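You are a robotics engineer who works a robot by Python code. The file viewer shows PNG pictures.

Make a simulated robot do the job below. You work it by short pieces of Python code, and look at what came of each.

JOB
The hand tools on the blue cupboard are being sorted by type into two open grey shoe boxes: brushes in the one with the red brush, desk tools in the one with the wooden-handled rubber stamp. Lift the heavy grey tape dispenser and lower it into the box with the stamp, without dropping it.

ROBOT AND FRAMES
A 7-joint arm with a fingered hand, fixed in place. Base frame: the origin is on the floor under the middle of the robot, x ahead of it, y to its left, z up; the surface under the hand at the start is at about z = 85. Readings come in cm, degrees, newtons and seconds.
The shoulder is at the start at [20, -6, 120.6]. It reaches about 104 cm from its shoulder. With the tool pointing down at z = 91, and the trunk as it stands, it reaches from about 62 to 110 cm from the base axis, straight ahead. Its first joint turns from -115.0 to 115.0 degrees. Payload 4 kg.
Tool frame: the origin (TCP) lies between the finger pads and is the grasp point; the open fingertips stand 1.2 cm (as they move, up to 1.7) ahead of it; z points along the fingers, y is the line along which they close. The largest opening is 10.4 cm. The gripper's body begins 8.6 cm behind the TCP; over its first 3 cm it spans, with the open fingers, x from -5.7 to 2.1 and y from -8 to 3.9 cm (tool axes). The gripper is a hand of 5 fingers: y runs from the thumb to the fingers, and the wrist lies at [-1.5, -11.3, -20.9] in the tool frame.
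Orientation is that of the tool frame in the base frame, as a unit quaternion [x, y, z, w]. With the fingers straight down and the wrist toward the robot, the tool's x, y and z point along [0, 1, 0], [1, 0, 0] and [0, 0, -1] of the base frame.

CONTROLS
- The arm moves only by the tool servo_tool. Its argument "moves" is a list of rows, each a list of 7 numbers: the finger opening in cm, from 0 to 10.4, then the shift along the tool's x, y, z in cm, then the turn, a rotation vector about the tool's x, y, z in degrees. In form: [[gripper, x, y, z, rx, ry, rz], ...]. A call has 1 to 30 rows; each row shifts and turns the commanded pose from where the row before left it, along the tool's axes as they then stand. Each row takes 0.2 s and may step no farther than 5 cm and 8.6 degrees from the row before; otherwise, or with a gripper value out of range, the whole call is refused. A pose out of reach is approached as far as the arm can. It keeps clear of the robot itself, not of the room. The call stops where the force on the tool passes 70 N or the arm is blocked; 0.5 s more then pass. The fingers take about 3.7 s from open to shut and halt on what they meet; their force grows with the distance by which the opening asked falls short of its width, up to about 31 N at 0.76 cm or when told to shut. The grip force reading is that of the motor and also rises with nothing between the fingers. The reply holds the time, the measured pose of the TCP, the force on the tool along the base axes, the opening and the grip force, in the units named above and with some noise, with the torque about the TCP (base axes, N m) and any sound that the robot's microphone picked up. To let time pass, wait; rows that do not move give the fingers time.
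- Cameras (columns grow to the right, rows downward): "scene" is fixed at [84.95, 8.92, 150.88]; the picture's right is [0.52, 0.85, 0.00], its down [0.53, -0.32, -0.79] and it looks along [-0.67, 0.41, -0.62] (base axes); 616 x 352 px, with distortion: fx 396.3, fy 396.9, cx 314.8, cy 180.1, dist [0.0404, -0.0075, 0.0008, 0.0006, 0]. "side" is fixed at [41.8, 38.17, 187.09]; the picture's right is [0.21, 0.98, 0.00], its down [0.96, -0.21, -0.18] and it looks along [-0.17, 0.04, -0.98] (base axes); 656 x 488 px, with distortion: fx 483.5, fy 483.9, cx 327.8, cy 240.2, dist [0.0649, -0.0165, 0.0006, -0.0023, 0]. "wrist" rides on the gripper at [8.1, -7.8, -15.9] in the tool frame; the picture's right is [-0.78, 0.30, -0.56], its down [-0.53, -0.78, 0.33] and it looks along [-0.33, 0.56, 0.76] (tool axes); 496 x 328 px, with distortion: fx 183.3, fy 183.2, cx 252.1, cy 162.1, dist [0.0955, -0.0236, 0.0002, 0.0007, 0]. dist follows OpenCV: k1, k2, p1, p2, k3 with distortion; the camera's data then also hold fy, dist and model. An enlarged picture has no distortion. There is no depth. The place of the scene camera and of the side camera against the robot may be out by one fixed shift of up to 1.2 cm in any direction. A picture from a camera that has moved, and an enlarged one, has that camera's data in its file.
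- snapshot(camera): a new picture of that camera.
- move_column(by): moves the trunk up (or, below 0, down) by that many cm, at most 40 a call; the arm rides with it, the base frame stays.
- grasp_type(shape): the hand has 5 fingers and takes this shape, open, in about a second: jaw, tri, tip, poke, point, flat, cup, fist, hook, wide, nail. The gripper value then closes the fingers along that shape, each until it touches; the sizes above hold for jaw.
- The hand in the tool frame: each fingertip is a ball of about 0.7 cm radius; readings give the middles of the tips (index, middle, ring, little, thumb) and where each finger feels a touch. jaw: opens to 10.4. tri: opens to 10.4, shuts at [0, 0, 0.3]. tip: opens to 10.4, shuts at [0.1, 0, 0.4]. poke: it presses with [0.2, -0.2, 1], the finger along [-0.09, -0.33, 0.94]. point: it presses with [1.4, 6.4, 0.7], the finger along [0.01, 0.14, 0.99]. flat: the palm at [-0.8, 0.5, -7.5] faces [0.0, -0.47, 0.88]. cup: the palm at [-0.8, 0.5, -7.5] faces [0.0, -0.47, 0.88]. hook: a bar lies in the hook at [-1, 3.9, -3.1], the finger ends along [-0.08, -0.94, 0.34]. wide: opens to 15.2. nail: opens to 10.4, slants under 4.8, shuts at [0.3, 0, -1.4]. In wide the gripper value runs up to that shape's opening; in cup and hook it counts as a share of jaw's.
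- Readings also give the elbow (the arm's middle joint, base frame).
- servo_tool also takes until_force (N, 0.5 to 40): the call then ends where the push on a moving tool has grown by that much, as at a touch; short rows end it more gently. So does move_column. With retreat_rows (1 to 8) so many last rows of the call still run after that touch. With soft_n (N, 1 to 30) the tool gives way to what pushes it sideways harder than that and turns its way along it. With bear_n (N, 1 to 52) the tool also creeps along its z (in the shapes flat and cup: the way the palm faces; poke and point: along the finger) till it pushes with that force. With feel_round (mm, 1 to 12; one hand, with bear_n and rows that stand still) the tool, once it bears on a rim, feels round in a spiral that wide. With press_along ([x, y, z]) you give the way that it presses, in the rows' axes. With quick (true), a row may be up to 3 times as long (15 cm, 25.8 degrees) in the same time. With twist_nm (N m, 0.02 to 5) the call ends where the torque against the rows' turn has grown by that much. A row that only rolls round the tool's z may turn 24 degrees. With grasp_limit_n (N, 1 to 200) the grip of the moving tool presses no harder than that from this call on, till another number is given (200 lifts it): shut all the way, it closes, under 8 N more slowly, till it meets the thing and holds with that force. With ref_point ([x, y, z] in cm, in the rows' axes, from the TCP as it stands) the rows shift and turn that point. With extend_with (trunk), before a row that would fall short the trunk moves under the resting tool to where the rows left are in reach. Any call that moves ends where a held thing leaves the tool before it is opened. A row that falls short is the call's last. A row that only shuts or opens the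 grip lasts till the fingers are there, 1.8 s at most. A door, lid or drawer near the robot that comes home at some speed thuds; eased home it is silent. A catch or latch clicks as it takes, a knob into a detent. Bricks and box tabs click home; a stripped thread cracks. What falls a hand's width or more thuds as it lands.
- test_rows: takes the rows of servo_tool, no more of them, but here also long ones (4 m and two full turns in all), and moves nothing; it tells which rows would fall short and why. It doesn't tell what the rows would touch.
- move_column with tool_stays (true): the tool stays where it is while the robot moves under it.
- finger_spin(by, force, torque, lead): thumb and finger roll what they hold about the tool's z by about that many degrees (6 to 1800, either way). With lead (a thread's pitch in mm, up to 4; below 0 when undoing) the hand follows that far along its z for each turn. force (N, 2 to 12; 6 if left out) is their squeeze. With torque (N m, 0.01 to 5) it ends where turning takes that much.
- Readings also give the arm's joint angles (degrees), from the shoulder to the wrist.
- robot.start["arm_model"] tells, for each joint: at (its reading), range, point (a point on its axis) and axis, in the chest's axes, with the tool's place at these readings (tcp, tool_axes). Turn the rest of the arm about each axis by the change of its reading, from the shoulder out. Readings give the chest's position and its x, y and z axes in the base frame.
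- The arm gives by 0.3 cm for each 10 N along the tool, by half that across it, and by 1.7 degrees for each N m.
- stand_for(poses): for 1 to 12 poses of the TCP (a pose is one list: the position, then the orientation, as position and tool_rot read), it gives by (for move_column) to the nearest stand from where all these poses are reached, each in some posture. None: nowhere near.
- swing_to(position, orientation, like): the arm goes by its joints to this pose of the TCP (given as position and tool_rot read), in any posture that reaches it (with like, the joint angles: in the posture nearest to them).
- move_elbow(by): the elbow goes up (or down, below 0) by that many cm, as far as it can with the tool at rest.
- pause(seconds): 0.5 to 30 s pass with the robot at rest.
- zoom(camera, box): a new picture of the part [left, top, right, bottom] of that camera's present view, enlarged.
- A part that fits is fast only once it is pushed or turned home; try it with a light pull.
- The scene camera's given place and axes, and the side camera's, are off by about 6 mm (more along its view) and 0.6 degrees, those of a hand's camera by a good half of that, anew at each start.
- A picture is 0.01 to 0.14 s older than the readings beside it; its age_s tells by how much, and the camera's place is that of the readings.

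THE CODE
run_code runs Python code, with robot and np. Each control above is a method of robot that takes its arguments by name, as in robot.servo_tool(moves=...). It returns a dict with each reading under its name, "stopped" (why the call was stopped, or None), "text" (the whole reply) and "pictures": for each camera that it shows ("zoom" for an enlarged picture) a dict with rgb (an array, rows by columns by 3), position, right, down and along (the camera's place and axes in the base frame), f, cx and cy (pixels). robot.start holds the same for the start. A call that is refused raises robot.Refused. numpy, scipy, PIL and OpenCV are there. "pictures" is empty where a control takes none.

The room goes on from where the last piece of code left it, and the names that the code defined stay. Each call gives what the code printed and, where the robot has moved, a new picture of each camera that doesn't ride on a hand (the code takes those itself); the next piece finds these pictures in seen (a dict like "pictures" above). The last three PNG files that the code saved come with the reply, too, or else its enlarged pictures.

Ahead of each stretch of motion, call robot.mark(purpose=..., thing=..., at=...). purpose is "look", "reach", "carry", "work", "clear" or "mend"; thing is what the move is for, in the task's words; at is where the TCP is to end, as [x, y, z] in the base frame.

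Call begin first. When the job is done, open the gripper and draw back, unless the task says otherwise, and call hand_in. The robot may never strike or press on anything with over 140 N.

Request:
begin()

```text
The code runs in /workdir/runs/start0.
time_s: 0.0
position: [16.95, 59.12, 115.45]
tool_rot: [0.707, 0.707, 0.0, 0.001]
wrist_force: [0.0, -0.1, 0.8]
torque: [-0.02, 0.02, 0.01]
width: 10.37
gripper_force: 0.1
shape: jaw
fingertips: [[0.66, 5.78, 0.26], [-1.08, 5.87, 0.4], [-2.77, 5.91, 0.01], [-4.3, 5.7, -1.89], [0.03, -5.85, 0.26]]
joint angles: [-77.4, 46.9, 44.6, 78.5, 117.0, -91.3, -49.2]
elbow: [24.64, 26.59, 147.57]
trunk travel left (down, up): [-74.1, 16.9]
chest position: [19.95, 0.16, 120.51]
chest axes: [[1.0, 0.0, -0.0004], [0.0, 1.0, -0.001], [0.0004, 0.001, 1.0]]
at 0 s; pictures: scene, side
```

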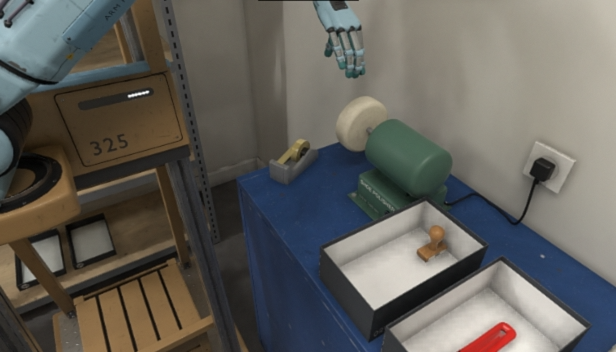

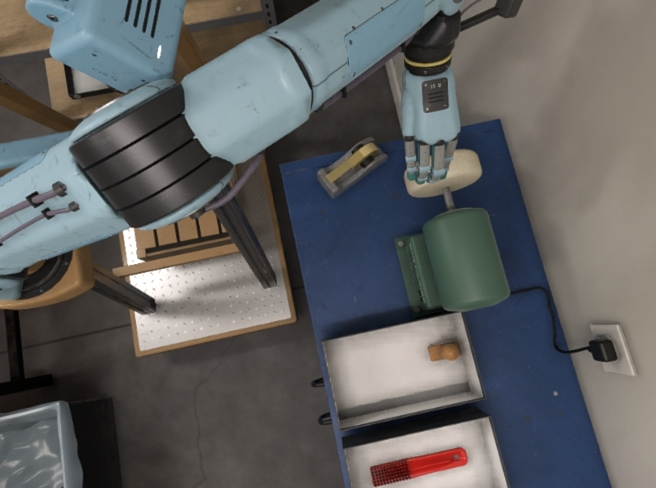

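```python
print(robot.start.keys())
print(robot.start['text'])
print(robot.start['arm_model'])
for k,v in robot.start['pictures'].items():
    print(k,{a:b for a,b in v.items() if a!='rgb'})
from PIL import Image
z1=robot.zoom(camera='scene',box=[255,125,335,195])
z2=robot.zoom(camera='side',box=[305,120,400,210])
print(z1['text']); print(z2['text'])
for z in (z1,z2):
    print({a:b for a,b in z['pictures']['zoom'].items() if a!='rgb'}, z['pictures']['zoom']['rgb'].shape)
w=robot.snapshot(camera='wrist')
Image.fromarray(z1['pictures']['zoom']['rgb']).save('z1.png')
Image.fromarray(z2['pictures']['zoom']['rgb']).save('z2.png')
Image.fromarray(w['pictures']['wrist']['rgb']).save('w.png')
print({a:b for a,b in w['pictures']['wrist'].items() if a!='rgb'})
```

```text
dict_keys(['stopped', 'text', 'time_s', 'position', 'tool_rot', 'wrist_force', 'torque', 'width', 'gripper_force', 'shape', 'fingertips', 'joint angles', 'elbow', 'trunk travel left (down, up)', 'chest position', 'chest axes', 'pictures', 'arm_model'])
time_s: 0.0
position: [16.95, 59.12, 115.45]
tool_rot: [0.707, 0.707, 0.0, 0.001]
wrist_force: [0.0, -0.1, 0.8]
torque: [-0.02, 0.02, 0.01]
width: 10.37
gripper_force: 0.1
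shape: jaw
fingertips: [[0.66, 5.78, 0.26], [-1.08, 5.87, 0.4], [-2.77, 5.91, 0.01], [-4.3, 5.7, -1.89], [0.03, -5.85, 0.26]]
joint angles: [-77.4, 46.9, 44.6, 78.5, 117.0, -91.3, -49.2]
elbow: [24.64, 26.59, 147.57]
trunk travel left (down, up): [-74.1, 16.9]
chest position: [19.95, 0.16, 120.51]
chest axes: [[1.0, 0.0, -0.0004], [0.0, 1.0, -0.001], [0.0004, 0.001, 1.0]]
{'at': [-77.4, 46.94, 44.56, 78.52, 116.99, -91.34, -49.25], 'range': [[-112.0, 112.0], [-18.0, 155.0], [-147.0, 147.0], [2.0, 147.0], [-164.0, 164.0], [-115.0, 115.0], [-172.0, 172.0]], 'point': [[-0.04, -6.11, -9.96], [-0.05, -6.11, 0.04], [1.97, 2.95, 8.73], [4.38, 26.61, 26.94], [-0.98, 38.01, 25.54], [-14.66, 57.38, 15.98], [-10.44, 57.39, 10.4]], 'axis': [[0.0004, 0.001, -1.0], [-0.9759, 0.2181, -0.0002], [0.1591, 0.7123, 0.6836], [-0.8, -0.3127, 0.512], [-0.5352, 0.7575, -0.3737], [0.6046, 0.6525, 0.4568], [0.6023, 0.0009, -0.7983]], 'slides': [False, False, False, False, False, False, False], 'tcp': [-3.3, 58.91, -4.93], 'tool_axes': [[-0.0002, 1.0, 0.0009], [1.0, 0.0002, 0.0006], [0.0006, 0.0009, -1.0]]}
scene {'position': array([ 84.95,   8.92, 150.88]), 'right': array([0.5219, 0.853 , 0.    ]), 'down': array([ 0.528 , -0.3231, -0.7854]), 'along': array([-0.6699,  0.4099, -0.619 ]), 'f': 396.3, 'cx': 314.8, 'cy': 180.1, 'fy': 396.9, 'dist': array([ 0.0404, -0.0075,  0.0008,  0.0006,  0.    ]), 'model': 'radial', 'age_s': 0.105}
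wrist {'position': array([  8.99,  67.17, 131.27]), 'right': array([ 0.2978, -0.776 ,  0.5561]), 'down': array([-0.7762, -0.5359, -0.3323]), 'along': array([ 0.5558, -0.3326, -0.7618]), 'f': 183.3, 'cx': 252.1, 'cy': 162.1, 'fy': 183.2, 'dist': array([ 0.0955, -0.0236,  0.0002,  0.0007,  0.    ]), 'model': 'radial', 'age_s': 0.039}
side {'position': array([ 41.8 ,  38.17, 187.09]), 'right': array([0.2083, 0.9781, 0.    ]), 'down': array([ 0.9629, -0.2051, -0.1752]), 'along': array([-0.1714,  0.0365, -0.9845]), 'f': 483.5, 'cx': 327.8, 'cy': 240.2, 'fy': 483.9, 'dist': array([ 0.0649, -0.0165,  0.0006, -0.0023,  0.    ]), 'model': 'radial', 'age_s': 0.103}
5.05 times; it has an f, cx and cy of its own
5.46 times; it has an f, cx and cy of its own
{'position': array([ 84.95,   8.92, 150.88]), 'right': array([0.5219, 0.853 , 0.    ]), 'down': array([ 0.528 , -0.3231, -0.7854]), 'along': array([-0.6699,  0.4099, -0.619 ]), 'f': 2001.9, 'cx': 407.7, 'cy': 277.8, 'age_s': 0.105} (353, 616, 3)
{'position': array([ 41.8 ,  38.17, 187.09]), 'right': array([0.2083, 0.9781, 0.    ]), 'down': array([ 0.9629, -0.2051, -0.1752]), 'along': array([-0.1714,  0.0365, -0.9845]), 'f': 2639.5, 'cx': 193.2, 'cy': 653.5, 'age_s': 0.103} (489, 656, 3)
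{'position': array([  8.99,  67.17, 131.27]), 'right': array([ 0.2978, -0.776 ,  0.5561]), 'down': array([-0.7762, -0.5359, -0.3323]), 'along': array([ 0.5558, -0.3326, -0.7618]), 'f': 183.3, 'cx': 252.1, 'cy': 162.1, 'fy': 183.2, 'dist': array([ 0.0955, -0.0236,  0.0002,  0.0007,  0.    ]), 'model': 'radial', 'age_s': 0.039}
at 0 s; pictures: z1.png, z2.png, w.png
```

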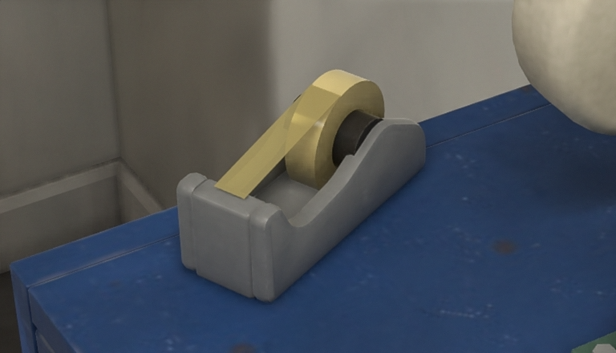

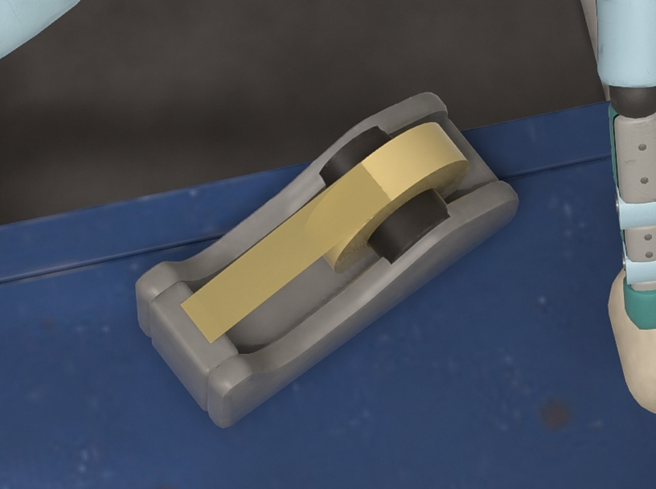

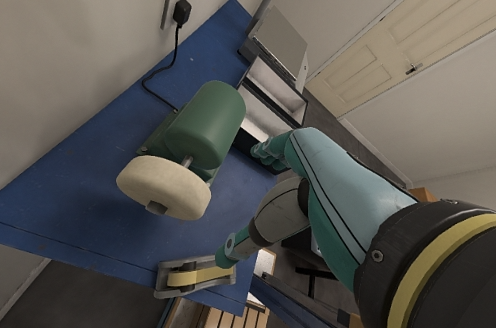

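```python
import cv2
from scipy.spatial.transform import Rotation as R
def ray(c,u,v):
    K=np.array([[c['f'],0,c['cx']],[0,c.get('fy',c['f']),c['cy']],[0,0,1.]])
    d=np.array(c.get('dist',np.zeros(5)),float)
    x,y=cv2.undistortPoints(np.array([[[u,v]]],float),K,d)[0,0]
    r=x*np.array(c['right'])+y*np.array(c['down'])+np.array(c['along'])
    return np.array(c['position'],float),r/np.linalg.norm(r)
def onz(c,u,v,z):
    o,r=ray(c,u,v); return o+r*(z-o[2])/r[2]
def tri(*obs):
    A=np.zeros((3,3));b=np.zeros(3);rs=[]
    for c,u,v in obs:
        o,r=ray(c,u,v);M=np.eye(3)-np.outer(r,r);A+=M;b+=M@o;rs.append((o,M))
    p=np.linalg.solve(A,b)
    return p.round(2),[round(float(np.linalg.norm(M@(p-o))),2) for o,M in rs]
def proj(c,P):
    P=np.atleast_2d(np.array(P,float))-np.array(c['position'])
    Q=P@np.array([c['right'],c['down'],c['along']]).T
    K=np.array([[c['f'],0,c['cx']],[0,c.get('fy',c['f']),c['cy']],[0,0,1.]])
    return cv2.projectPoints(Q,np.zeros(3),np.zeros(3),K,np.array(c.get('dist',np.zeros(5)),float))[0][:,0]
Z1=z1['pictures']['zoom'];Z2=z2['pictures']['zoom']
S=robot.start['pictures']['scene'];D=robot.start['pictures']['side'];W0=w['pictures']['wrist']
print('tape end L',tri((Z1,215,187),(Z2,181,305)))
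print('tape end R',tri((Z1,245,198),(Z2,211,343)))
print('bottom front R',tri((Z1,268,302),(Z2,224,428)))
print('cupboard corner',tri((S,237,178),(D,280,164)))
Z3=robot.zoom(camera='scene',box=[305,185,505,345])['pictures']['zoom']
Z4=robot.zoom(camera='side',box=[310,295,500,440])['pictures']['zoom']
Z5=robot.zoom(camera='wrist',box=[140,240,260,320])['pictures']['zoom']
for n,z in (('a',Z3),('b',Z4),('c',Z5)): Image.fromarray(z['rgb']).save(n+'.png')
```

```text
tape end L (array([12.25, 43.24, 93.51]), [0.79, 0.79])
tape end R (array([13.93, 44.01, 93.6 ]), [0.78, 0.78])
bottom front R (array([15.78, 44.1 , 88.34]), [0.85, 0.85])
cupboard corner (array([ 5.8 , 34.63, 87.71]), [0.74, 0.74])
at 0 s; pictures: a.png, b.png, c.png
```

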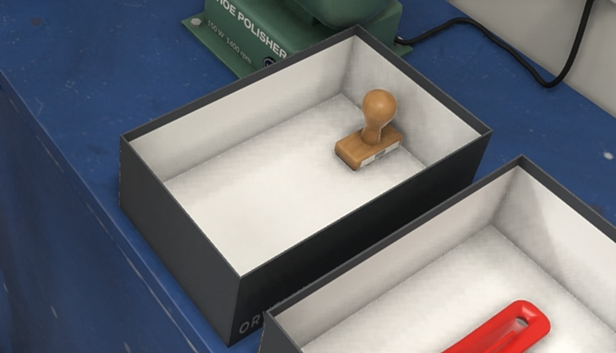

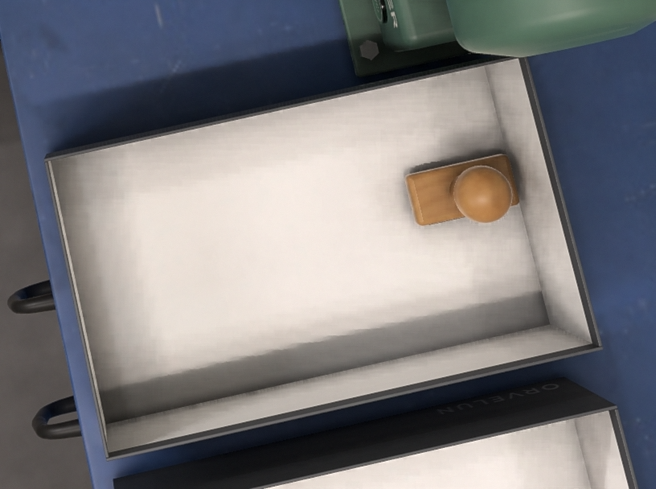

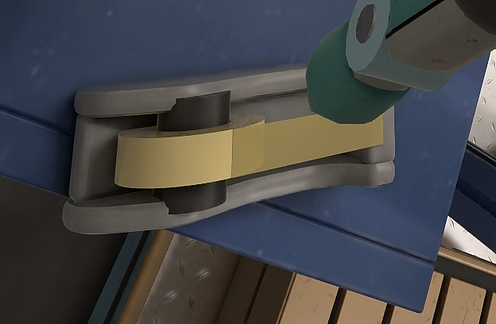

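```python
Z6=robot.zoom(camera='scene',box=[305,15,385,90])['pictures']['zoom']
Z7=robot.zoom(camera='side',box=[385,120,485,205])['pictures']['zoom']
Z8=robot.zoom(camera='wrist',box=[150,0,330,170])['pictures']['zoom']
for n,z in (('a',Z6),('b',Z7),('c',Z8)): Image.fromarray(z['rgb']).resize((z['rgb'].shape[1]*2,z['rgb'].shape[0]*2),Image.LANCZOS).save(n+'.png')
R0=R.from_quat(robot.start['tool_rot']);p0=np.array(robot.start['position'])
tips=p0+R0.apply(robot.start['fingertips'])
print(tips);print(proj(Z6,tips)*2);print(proj(Z7,tips)*2);print(proj(Z8,tips)*2);print(proj(Z5,tips))
```

```text
[[ 22.73036263  59.77963737 115.19724238]
 [ 22.82055882  58.03944118 115.05983106]
 [ 22.86000546  56.34999454 115.45227724]
 [ 22.64731673  54.82268327 117.35414048]
 [ 11.10037363  59.14962637 115.1816837 ]]
[[815.95658639 611.94738469]
 [755.35266309 636.43038906]
 [695.70887587 637.477915  ]
 [637.59990243 567.0293851 ]
 [505.74147145 447.01498687]]
[[ 703.45711737  620.81653085]
 [ 576.95467729  656.27991183]
 [ 460.633721    675.53695013]
 [ 369.28047192  639.81133643]
 [ 449.40842084 -164.11785134]]
[[571.27306521 571.87969408]
 [611.82661148 602.27154626]
 [659.51871627 625.89674757]
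 [737.01801429 637.93030772]
 [446.26027622 982.77522881]]
[[ 494.04978987 -369.10709576]
 [ 537.48033412 -336.55914861]
 [ 588.55586901 -311.25790013]
 [ 671.55321455 -298.37064082]
 [ 360.16819471   70.93867939]]
at 0 s; pictures: a.png, b.png, c.png
```

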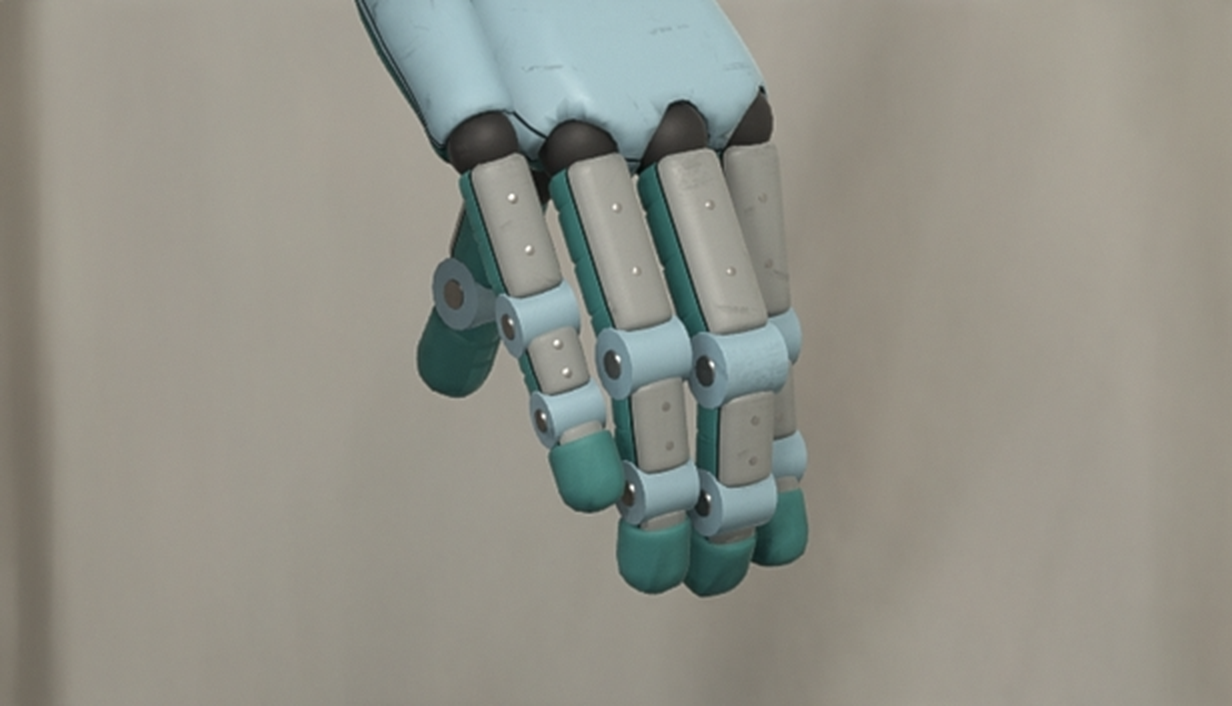

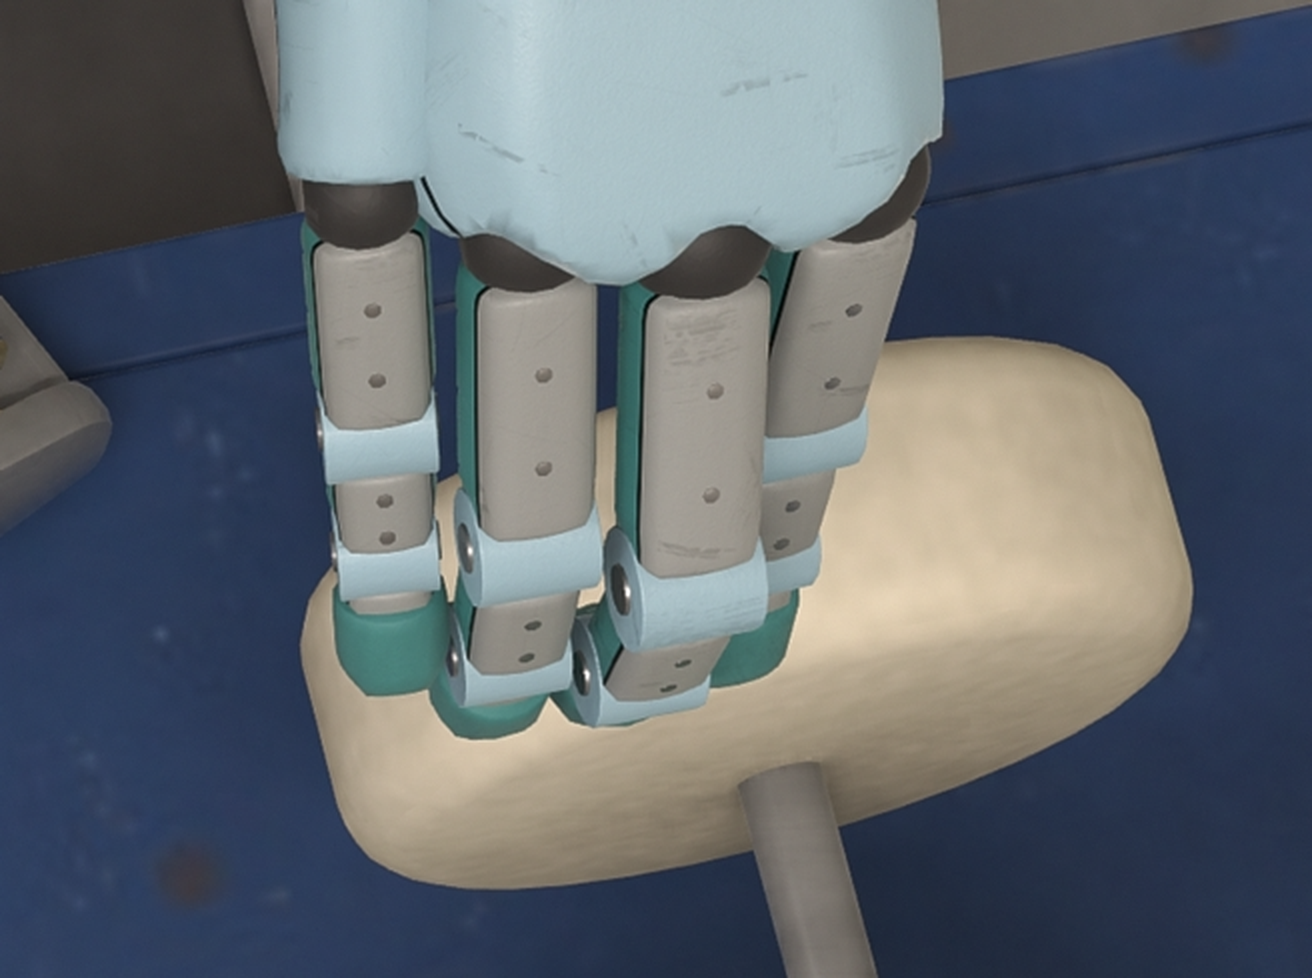

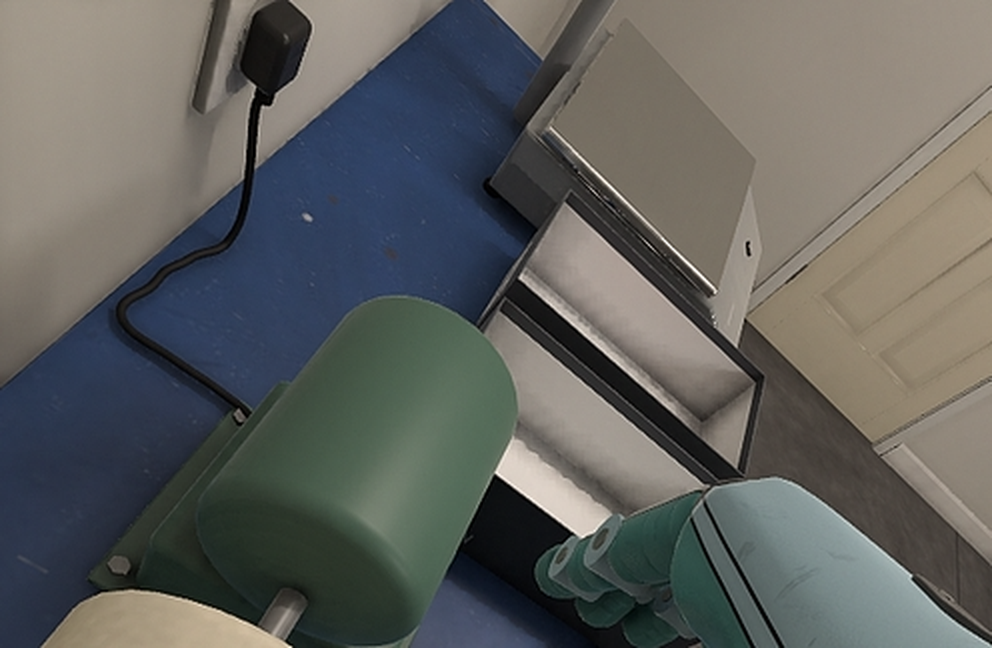

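```python
from scipy.optimize import least_squares
def cid(c):
    p=np.array(c['position'])
    return 0 if abs(p[0]-84.95)<.1 else 1 if abs(p[2]-187.09)<.1 else 2
def corr(c,x,Rt=R0):
    i=cid(c);t=x[6*i:6*i+3].copy();rv=x[6*i+3:6*i+6]
    if i<2: t=t+x[18:21]
    else: t=Rt.apply(t);rv=Rt.apply(rv)
    r=R.from_rotvec(np.radians(rv));d=dict(c)
    d['position']=np.array(c['position'])+t
    for k in('right','down','along'):d[k]=r.apply(np.array(c[k]))
    return d
known=[(Z6,tips[i],np.array(p)/2,.15) for i,p in enumerate([(775,532),(716,562),(653,558),(587,477),(451,361)])]+\
 [(Z7,tips[i],np.array(p)/2,.15) for i,p in enumerate([(735,630),(607,670),(487,685),(390,640)])]+[(Z5,tips[4],np.array((352,78)),.2),(Z8,tips[0],np.array((561,572))/2,.2)]
pts={'tapeL':[(Z1,215,187),(Z2,181,305),(Z5,383,146)],
'tapeR':[(Z1,245,198),(Z2,211,343)],
'rollL':[(Z1,313,86),(Z2,362,163),(Z5,232,178)],
'rollR':[(Z1,340,96),(Z2,390,201),(Z5,232,129)],
'corner':[(Z1,10,263),(D,280,164),(Z5,423,313)],
'A':[(Z3,121,136),(Z4,46,157)],'B':[(Z3,357,25),(Z4,524,55)],'C':[(Z3,493,132),(Z4,601,348),(Z8,252,148.5)],'Dn':[(Z3,240,279),(Z4,107,457)],
'E':[(Z3,521,155),(Z4,616,406)],
'stamp':[(Z3,379,104),(Z4,483,193)],
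'white':[(Z3,608,156),(D,555,393),(Z8,153.5,108)],
'brown':[(Z1,505,246),(Z2,556,412)],
'bolt':[(Z3,196,21),(Z4,369,48)]}
names=list(pts)
def res(x):
    r=[]
    for i,(s,a) in enumerate([(.5,.45),(.5,.45),(.25,.25)]):
        r+=list(x[6*i:6*i+3]/s)+list(x[6*i+3:6*i+6]/a)
    r+=list(x[18:21]/.6)
    for c,P,uv,s in known:
        cc=corr(c,x);r+=list((proj(cc,P)[0]-uv)/c['f']*np.linalg.norm(P-cc['position'])/s)
    for j,n in enumerate(names):
        P=x[21+3*j:24+3*j]
        for c,u,v in pts[n]:
            r+=list((proj(corr(c,x),P)[0]-[u,v])/1.5)
    zs=[x[23+3*names.index(n)] for n in('corner','white','brown')]
    r+=list((np.array(zs)-np.mean(zs))/.1)
    return np.array(r)
x0=np.concatenate([np.zeros(21)]+[tri(*pts[n])[0] for n in names])
sol=least_squares(res,x0);X=sol.x
print(sol.cost,X[:21].round(2))
cov=np.linalg.inv(sol.jac.T@sol.jac);sd=np.sqrt(np.diag(cov))
for j,n in enumerate(names):print(n,X[21+3*j:24+3*j].round(2),sd[21+3*j:24+3*j].round(2))
c1,c2,c3,c4,c5,cS,cD=[corr(c,X) for c in(Z1,Z2,Z3,Z4,Z5,S,D)]
for n,z in (('a',Z1),('b',Z2),('c',Z5)): Image.fromarray(z['rgb']).resize((z['rgb'].shape[1]*2,z['rgb'].shape[0]*2),Image.LANCZOS).save(n+'.png')
```

```text
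1000.0221550322213 [ 0.98  0.75 -0.33  0.03 -0.29 -0.02 -1.16 -0.58 -0.51  0.15 -0.41 -0.33
 -0.14  0.1  -0.1  -0.01 -0.2   0.18 -0.26  0.25 -1.21]
tapeL [11.69 44.06 90.83] [0.14 0.14 0.21]
tapeR [13.4  44.85 90.9 ] [0.15 0.14 0.23]
rollL [ 8.28 51.63 92.37] [0.14 0.12 0.21]
rollR [ 9.92 52.38 92.33] [0.13 0.11 0.21]
corner [ 5.33 35.2  85.31] [0.19 0.19 0.25]
A [43.43 36.6  94.03] [0.19 0.19 0.28]
B [43.64 63.15 94.47] [0.18 0.17 0.29]
C [59.46 63.25 94.27] [0.26 0.19 0.25]
Dn [59.3  36.55 94.02] [0.26 0.22 0.3 ]
E [62.42 63.17 94.36] [0.27 0.22 0.3 ]
stamp [50.59 59.76 91.68] [0.22 0.19 0.3 ]
white [63.04 79.25 85.28] [0.31 0.3  0.26]
brown [17.4  57.84 85.32] [0.15 0.14 0.26]
bolt [40.4  52.98 97.45] [0.16 0.14 0.26]
at 0 s; pictures: a.png, b.png, c.png
```

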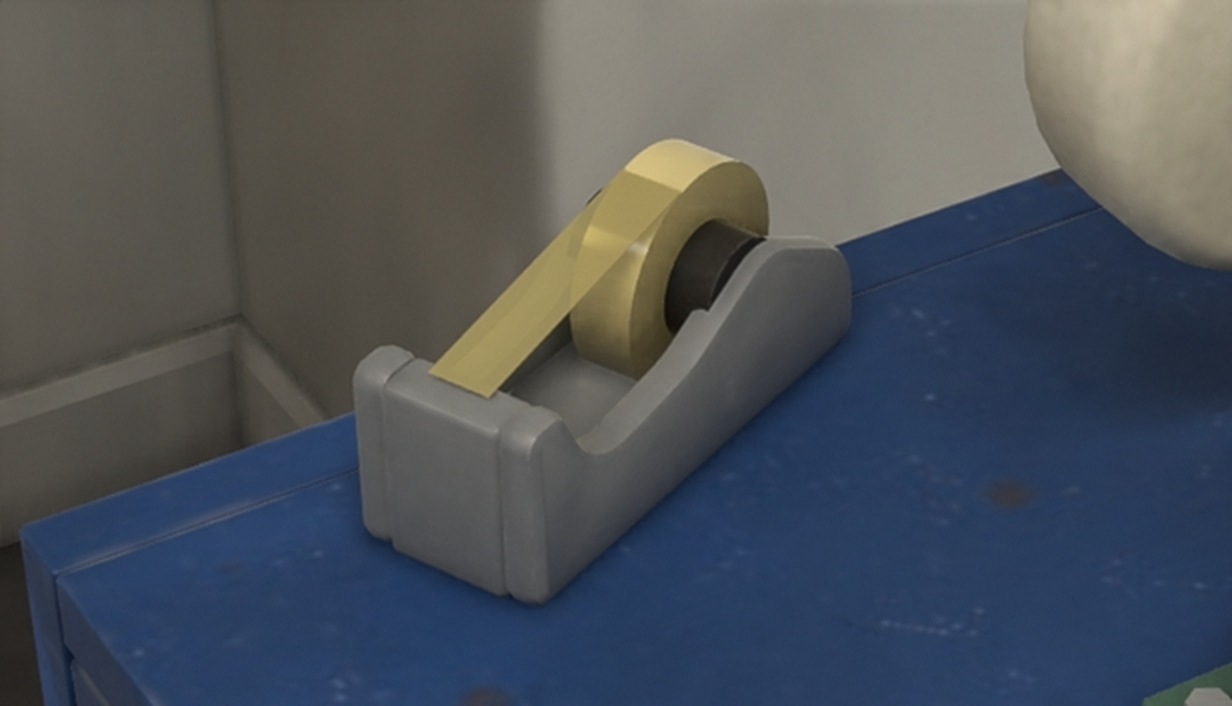

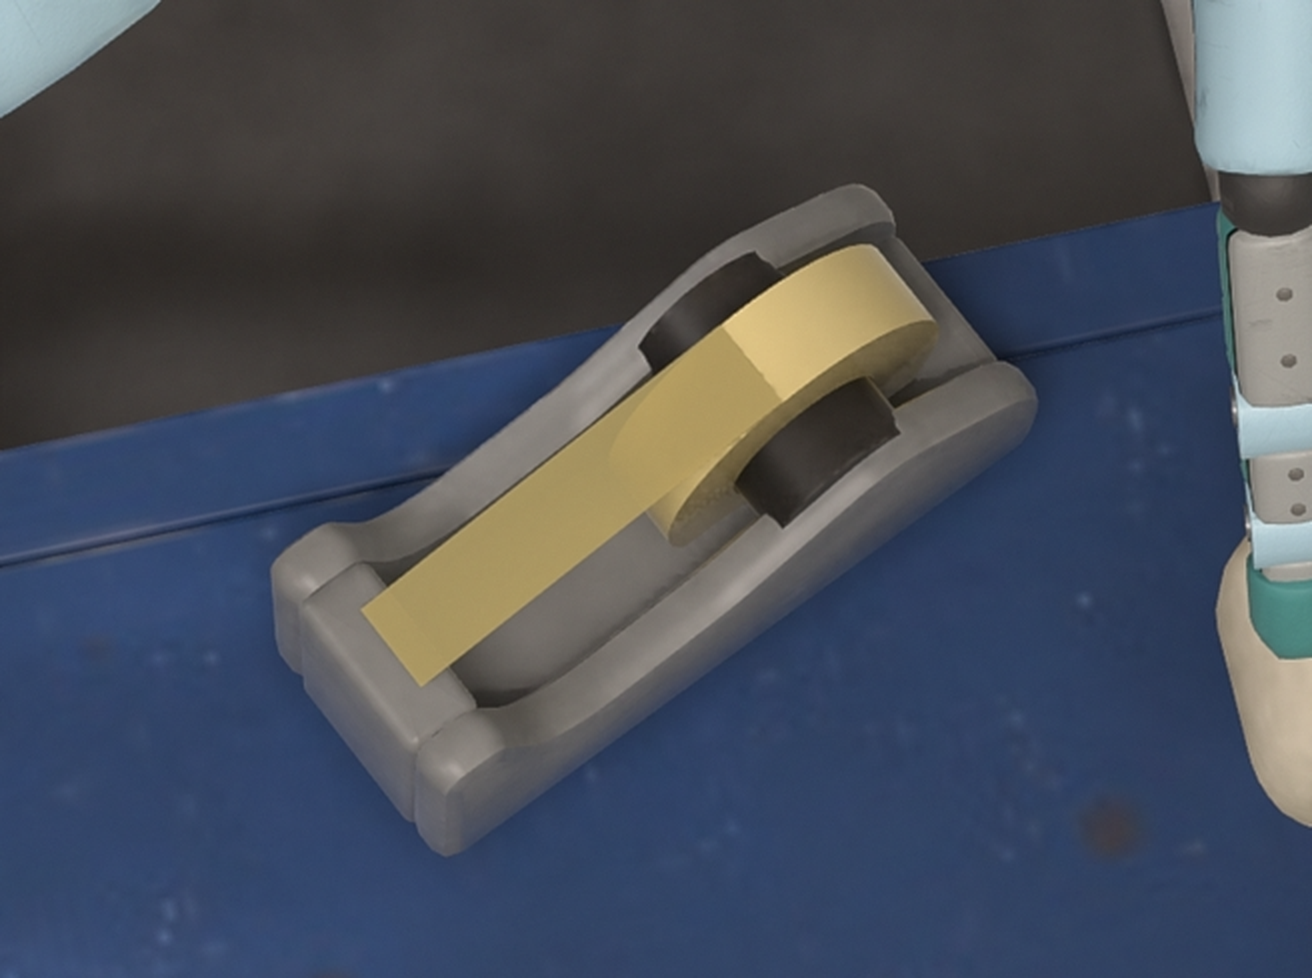

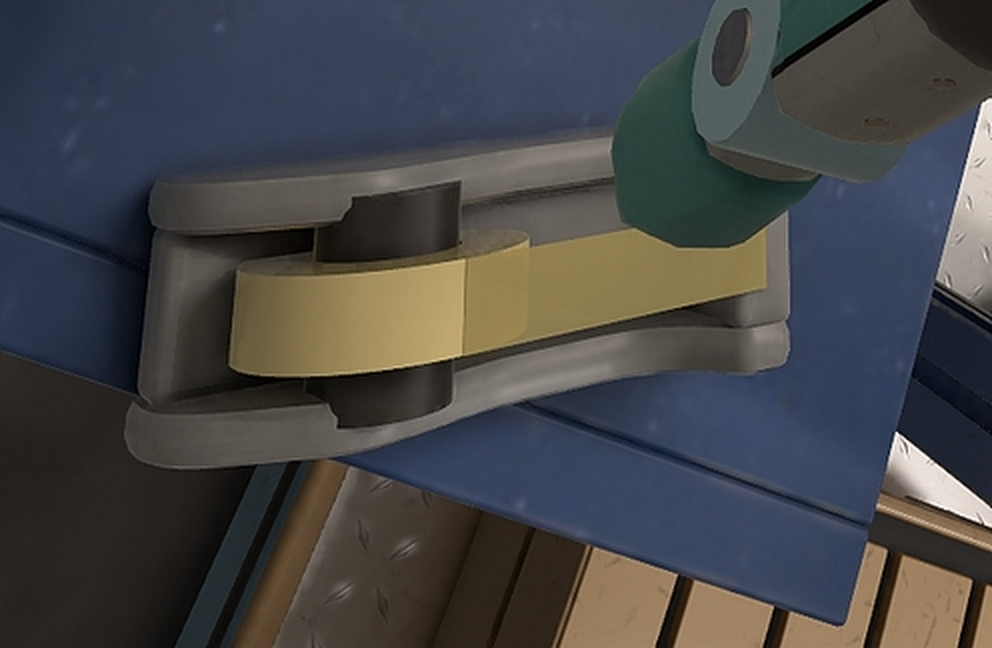

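```python
del pts['bolt'];names=list(pts)
x0=np.concatenate([np.zeros(21)]+[tri(*pts[n])[0] for n in names])
sol=least_squares(res,x0);X=sol.x
print(sol.cost,X[:21].round(2))
cov=np.linalg.inv(sol.jac.T@sol.jac);sd=np.sqrt(np.diag(cov))
P={}
for j,n in enumerate(names):P[n]=X[21+3*j:24+3*j];print(n,P[n].round(2),sd[21+3*j:24+3*j].round(2))
c1,c2,c3,c4,c5,cS,cD,cW=[corr(c,X) for c in(Z1,Z2,Z3,Z4,Z5,S,D,W0)]
zt=P['brown'][2]
e=(P['tapeL']+P['tapeR'])/2;rr=(P['rollL']+P['rollR'])/2
a=rr-e;a[2]=0;a/=np.linalg.norm(a);b=np.array([a[1],-a[0],0]);print('axis',a,np.degrees(np.arctan2(a[1],a[0])))
O=np.array([e[0],e[1],zt])
loc=lambda p:np.array([(p-O)@a,(p-O)@b,p[2]-zt]).round(2)
for n,c,u,v in[('FR',c2,450,857),('side R',c2,480,838),('side R2',c2,1010,452),('frontL',c2,300,675),('frontR',c2,415,822),('s FL',c1,372,535),('s F',c1,395,548),('s F2',c1,503,595),('s FR',c1,540,604),('s R',c1,560,590),('s BR',c1,848,333)]:
    print(n,loc(onz(c,u/2,v/2,zt)))
def onside(c,u,v,off):
    o,r=ray(c,u,v);t=(off-(o-O)@b)/(r@b);return loc(o+t*r)
for u,v in[(540,440),(560,425),(585,460),(625,448),(680,385),(720,320),(760,265),(790,250),(835,250),(850,290)]:print('prof',onside(c1,u/2,v/2,2.9))
print('hub',loc(tri((c2,783/2,527/2),(c5,461/2,181/2),(c1,710/2,310/2))[0]),loc(tri((c2,900/2,432/2),(c5,352/2,198/2))[0]),loc(tri((c2,755/2,251/2),(c5,337/2,428/2))[0]))
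print('back', loc(onz(c2,860/2,185/2,zt+3.5)),loc(onz(c2,1035/2,400/2,zt+3)),loc(onz(c5,150/2,200/2,zt+2)),loc(onz(c5,126/2,430/2,zt+2)))
print('wheel',tri((cS,362,124),(cD,443,173),(cW,164,187)))
print('motor',tri((cS,409,157),(cD,466,259),(cW,205,125)))
for u,v in[(406,176),(418,226),(508,153),(519,200)]:print('stamp',onz(c4,u,v,zt+2))
print('floor corner',tri((c3,342,92),(c4,486,65)))
```

```text
11.619008207139258 [ 0.13  0.22 -0.25  0.18 -0.75 -0.38 -0.31 -0.1  -0.41  0.02 -0.05  0.07
 -0.09  0.06 -0.16  0.01 -0.12  0.08 -0.25  0.17 -0.95]
tapeL [11.7  44.06 90.71] [0.14 0.14 0.21]
tapeR [13.44 44.85 90.84] [0.15 0.14 0.23]
rollL [ 8.24 51.67 92.24] [0.14 0.12 0.21]
rollR [ 9.88 52.42 92.2 ] [0.13 0.11 0.21]
corner [ 5.32 35.21 85.17] [0.19 0.19 0.25]
A [43.64 36.66 94.34] [0.19 0.19 0.28]
B [43.7  63.33 94.54] [0.18 0.17 0.29]
C [59.49 63.49 94.34] [0.26 0.19 0.26]
Dn [59.43 36.64 94.37] [0.26 0.22 0.3 ]
E [62.45 63.43 94.45] [0.28 0.22 0.3 ]
stamp [50.65 59.95 91.77] [0.22 0.19 0.31]
white [63.03 79.51 85.14] [0.31 0.3  0.26]
brown [17.34 57.94 85.17] [0.15 0.14 0.26]
axis [-0.41938401  0.90780893  0.        ] 114.79570359075164
FR [-0.6   2.73  0.  ]
side R [0.11 2.77 0.  ]
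side R2 [13.33  2.75  0.  ]
frontL [-0.75 -2.01  0.  ]
frontR [-0.72  1.75  0.  ]
s FL [-0.54 -2.73  0.  ]
s F [-0.64 -1.91  0.  ]
s F2 [-0.61  1.54  0.  ]
s FR [-0.37  2.53  0.  ]
s R [0.36 2.61 0.  ]
s BR [13.87  2.57  0.  ]
prof [-0.57  2.9   5.49]
prof [0.25 2.9  5.43]
prof [1.22 2.9  3.74]
prof [2.91 2.9  3.05]
prof [5.36 2.9  3.54]
prof [7.18 2.9  4.51]
prof [9.02 2.9  5.18]
prof [10.44  2.9   4.85]
prof [12.63  2.9   3.6 ]
prof [13.42  2.9   1.84]
hub [7.63 2.25 4.31] [10.38  2.22  4.96] [10.37 -2.28  4.96]
back [13.25 -2.55  3.5 ] [13.44  2.82  3.  ] [14.16  2.43  2.  ] [14.14 -2.1   2.  ]
wheel (array([18.3 , 65.4 , 98.62]), [0.27, 0.26, 0.53])
motor (array([34.57, 65.75, 98.03]), [0.23, 0.31, 0.17])
stamp [49.24067312 56.85975103 87.16837164]
stamp [52.13948587 56.85376998 87.16837164]
stamp [49.20002475 63.01497093 87.16837164]
stamp [51.92910519 62.96361425 87.16837164]
floor corner (array([43.98, 63.32, 85.74]), [0.1, 0.1])
at 0 s; pictures: none, as the robot has not moved
```

```python
Za=robot.zoom(camera='side',box=[380,0,540,120])['pictures']['zoom']
Zb=robot.zoom(camera='side',box=[370,135,530,325])['pictures']['zoom']
Zc=robot.zoom(camera='scene',box=[320,85,470,225])['pictures']['zoom']
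def cyl(x,y,z,r):
    t=np.linspace(0,2*np.pi,60);return np.c_[np.full(60,x),y+r*np.cos(t),z+r*np.sin(t)]
for n,z in(('b',Zb),('c',Zc)):
    im=z['rgb'].copy();cc=corr(z,X)
    for C in(cyl(16,65.5,98.5,7),cyl(20.6,65.5,98.5,7),cyl(26,65.5,98.5,6.5),cyl(43,65.5,98.5,6.5)):
        cv2.polylines(im,[proj(cc,C).astype(np.int32)],True,(255,0,0),1)
    Image.fromarray(im).save(n+'.png')
im=Za['rgb'].copy();u,v=proj(corr(Za,X),W0['position'])[0];cv2.circle(im,(int(u),int(v)),4,(255,0,0),1);Image.fromarray(im).save('a.png')
def Ryaw(d): return R.from_euler('z',d,degrees=True)*R.from_matrix(np.array([[0,1,0],[1,0,0],[0,0,-1.]]).T)
def rows_from(p,r,poses):
    out=[]
    for g,q,s in poses:
        out.append([float(g)]+list(map(float,r.inv().apply(q-p)))+list(map(float,(r.inv()*s).as_rotvec(degrees=True))));p,r=q,s
    return out
yaw=24.8
G=O+7.6*a+np.array([0,0,2.4]);PL=np.array([51.3,47.2,88.0]);print(G)
up=np.array([0,0,1.])
t=robot.test_rows(moves=rows_from(p0,R0,[(8.6,G+9*up,Ryaw(yaw)),(8.6,G,Ryaw(yaw)),(5,G+14*up,Ryaw(yaw)),(5,PL+14*up,Ryaw(0)),(5,PL,Ryaw(0)),(5,PL+22*up,Ryaw(0))]))
print(t['text'])
```

```text
[ 9.38158073 51.35470603 87.56837164]
every row is in reach
fingertips at the last pose, as now bent (base frame): [[56.9, 47.7, 109.8], [57.0, 46.0, 109.7], [57.0, 44.3, 110.1], [56.8, 42.8, 112.0], [45.2, 47.1, 109.9]]
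at 0 s; pictures: scene, side, b.png, c.png, a.png
```

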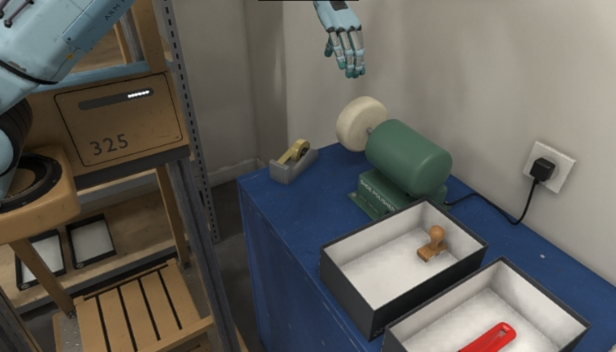

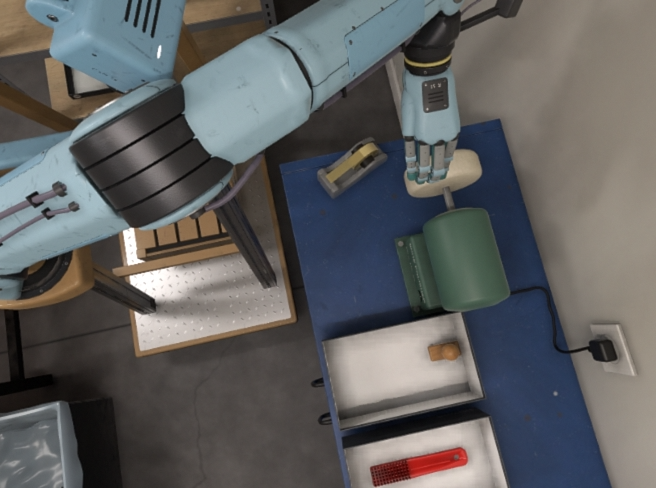

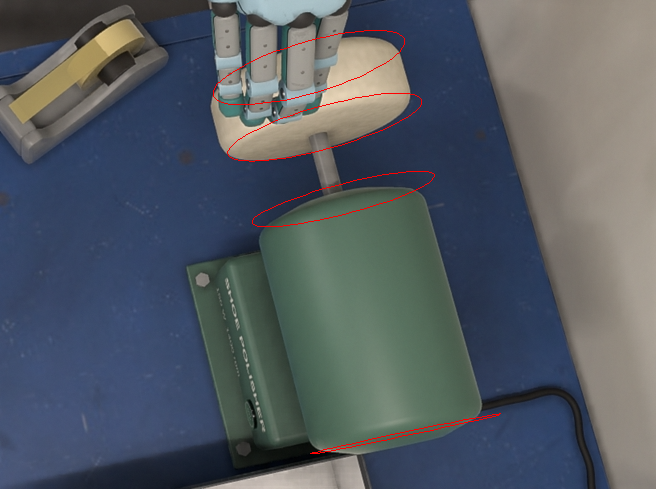

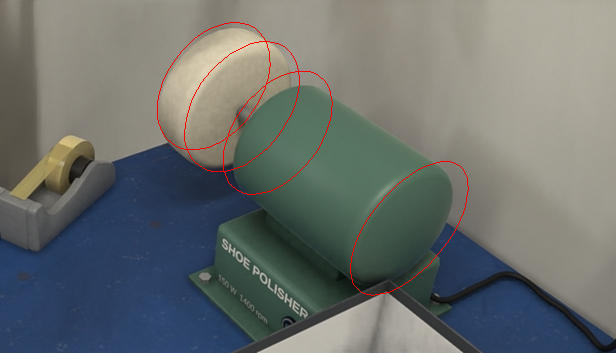

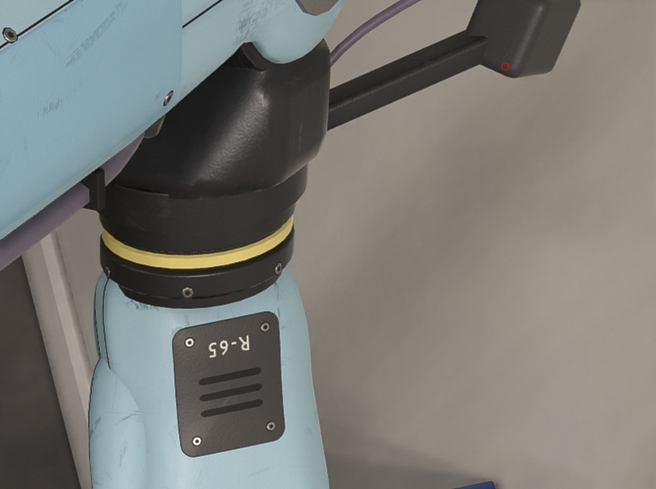

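```python
cmd={'p':p0.copy(),'r':R0}
def go(poses,**kw):
    r=robot.servo_tool(moves=rows_from(cmd['p'],cmd['r'],poses),**kw)
    if r['stopped']: cmd['p']=np.array(r['position']);cmd['r']=R.from_quat(r['tool_rot'])
    else: cmd['p'],cmd['r']=poses[-1][1].copy(),poses[-1][2]
    print(r['text']);return r
from math import comb
def bez(C,t):
    n=len(C)-1;return sum(comb(n,i)*t**i*(1-t)**(n-i)*np.array(C[i],float) for i in range(n+1))
ease=lambda t:t*t*(3-2*t)
pre=G+8*up
N=14;poses=[]
for i in range(1,N+1):
    t=ease(i/N);k=min(1,t/0.85)
    poses.append((10.4+(8.8-10.4)*k,bez([p0,[11,52.5,113],[G[0],G[1]-.5,108],pre],t),Ryaw(yaw*k)))
robot.mark(purpose='reach',thing='tape dispenser',at=G.round(1).tolist())
r=go(poses)
W1=robot.snapshot(camera='wrist')['pictures']['wrist']
def world(s,t,h): return O+s*a+t*b+h*up
def draw(z,Rt,name,scale=2):
    cc=corr(z,X,Rt);im=cv2.resize(z['rgb'],None,fx=scale,fy=scale,interpolation=cv2.INTER_CUBIC)
    C=[world(-.7,-2.72,0),world(-.7,2.72,0),world(14.1,2.72,0),world(14.1,-2.72,0)]
    cv2.polylines(im,[(proj(cc,C)*scale).astype(np.int32)],True,(255,0,0),1)
    cv2.polylines(im,[(proj(cc,[P[n] for n in('tapeL','tapeR','rollR','rollL')])*scale).astype(np.int32)],True,(0,255,0),1)
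    Image.fromarray(im).save(name)
draw(W1,R.from_quat(r['tool_rot']),'a.png')
draw(robot.zoom(camera='scene',box=[230,70,360,195])['pictures']['zoom'],R0,'b.png')
```

```text
time_s: 4.3
position: [9.21, 51.27, 95.78]
tool_rot: [0.54, 0.842, 0.0, -0.003]
wrist_force: [0.1, 0.2, 0.4]
torque: [-0.04, 0.01, -0.04]
width: 8.79
gripper_force: 0.0
shape: jaw
fingertips: [[0.58, 5.28, 0.47], [-1.14, 4.92, 0.34], [-2.77, 5.23, -0.07], [-4.24, 4.96, -1.5], [-0.01, -4.67, 0.45]]
joint angles: [-78.5, 57.0, 46.9, 105.1, 94.1, -74.5, -33.1]
elbow: [24.73, 30.79, 141.33]
joints allow a turn about the tool's z of: [260.0, -300.0]
trunk travel left (down, up): [-74.1, 16.9]
chest position: [19.95, 0.16, 120.51]
chest axes: [[1.0, 0.0, -0.0004], [0.0, 1.0, -0.0009], [0.0004, 0.0009, 1.0]]
at 4 s; pictures: scene, side, a.png, b.png
```

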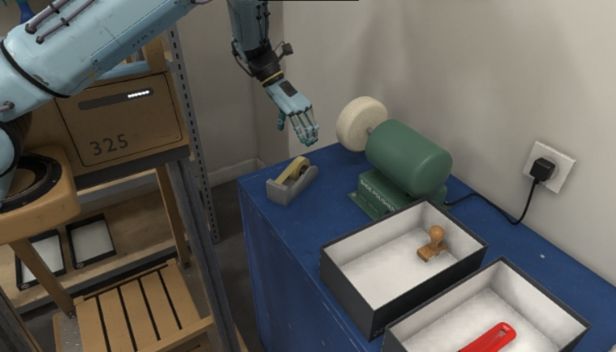

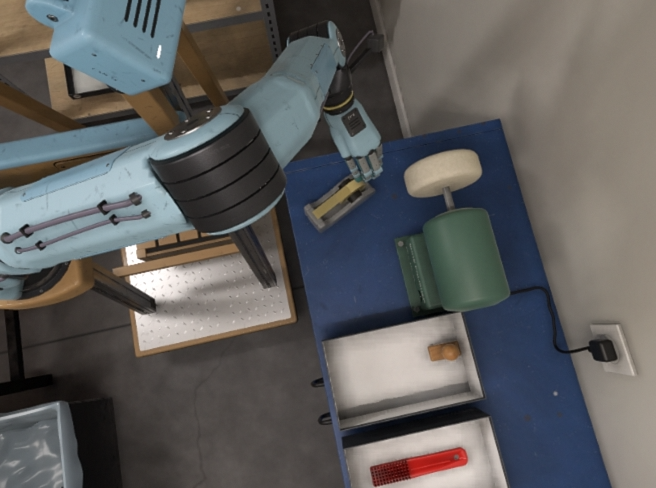

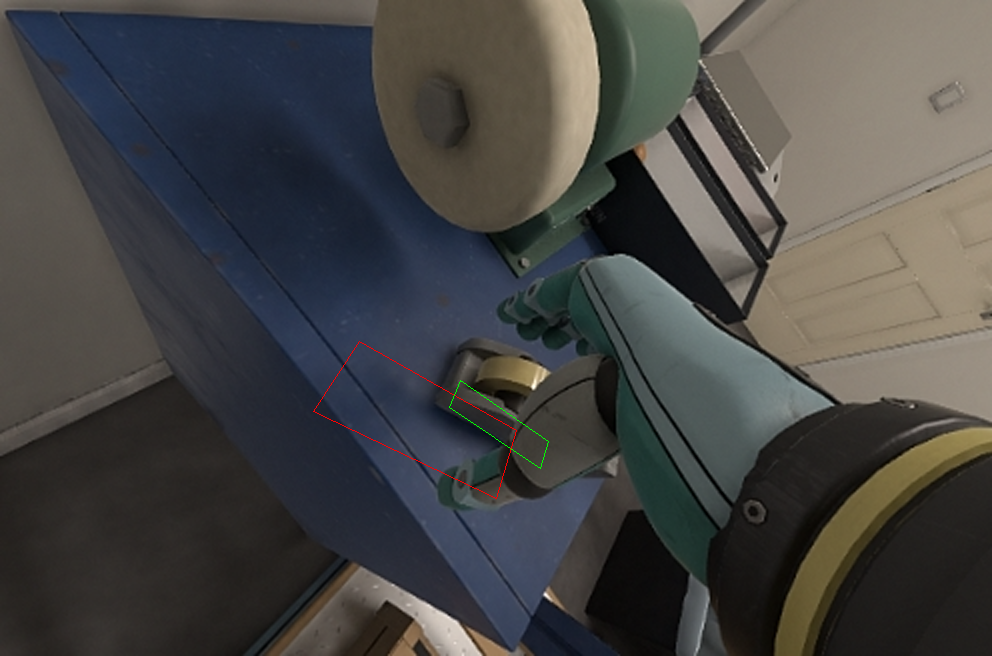

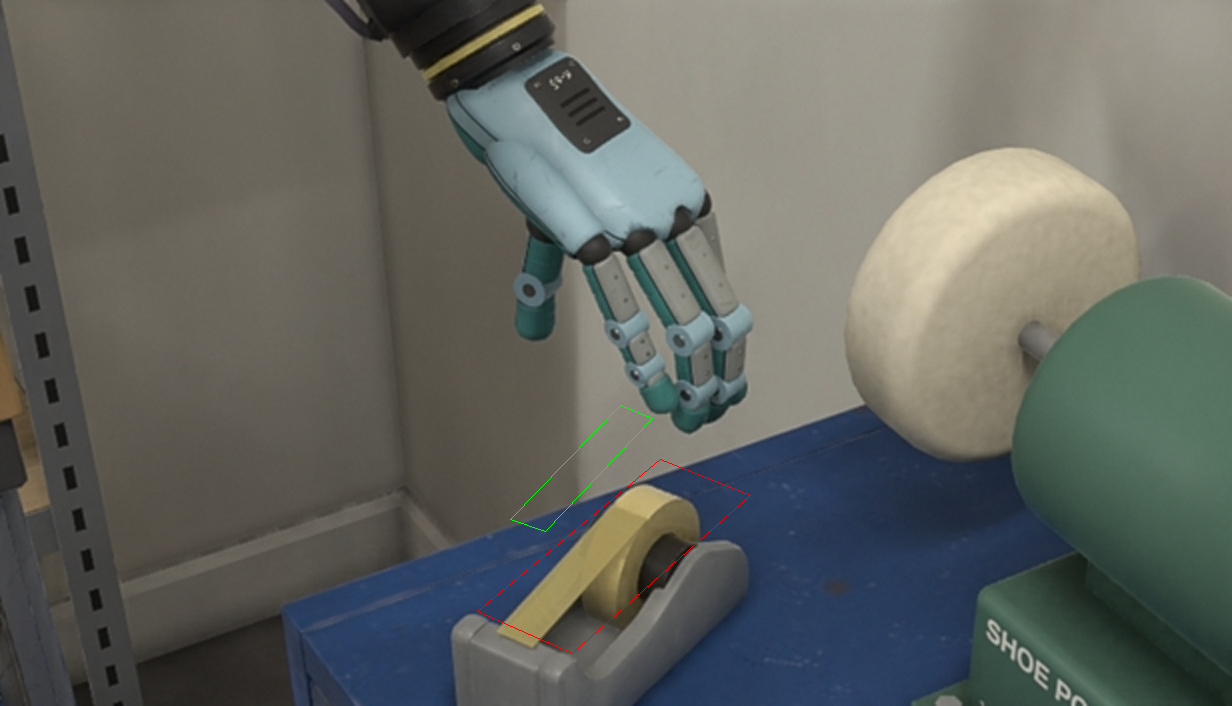

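```python
Y1=robot.zoom(camera='scene',box=[252,142,332,212])['pictures']['zoom']
Y2=robot.zoom(camera='side',box=[295,155,390,245])['pictures']['zoom']
Y3=robot.zoom(camera='wrist',box=[195,150,335,250])['pictures']['zoom']
for n,z in (('a',Y1),('b',Y2),('c',Y3)): Image.fromarray(z['rgb']).resize((z['rgb'].shape[1]*2,z['rgb'].shape[0]*2),Image.LANCZOS).save(n+'.png')
```

```text
at 4 s; pictures: a.png, b.png, c.png
```

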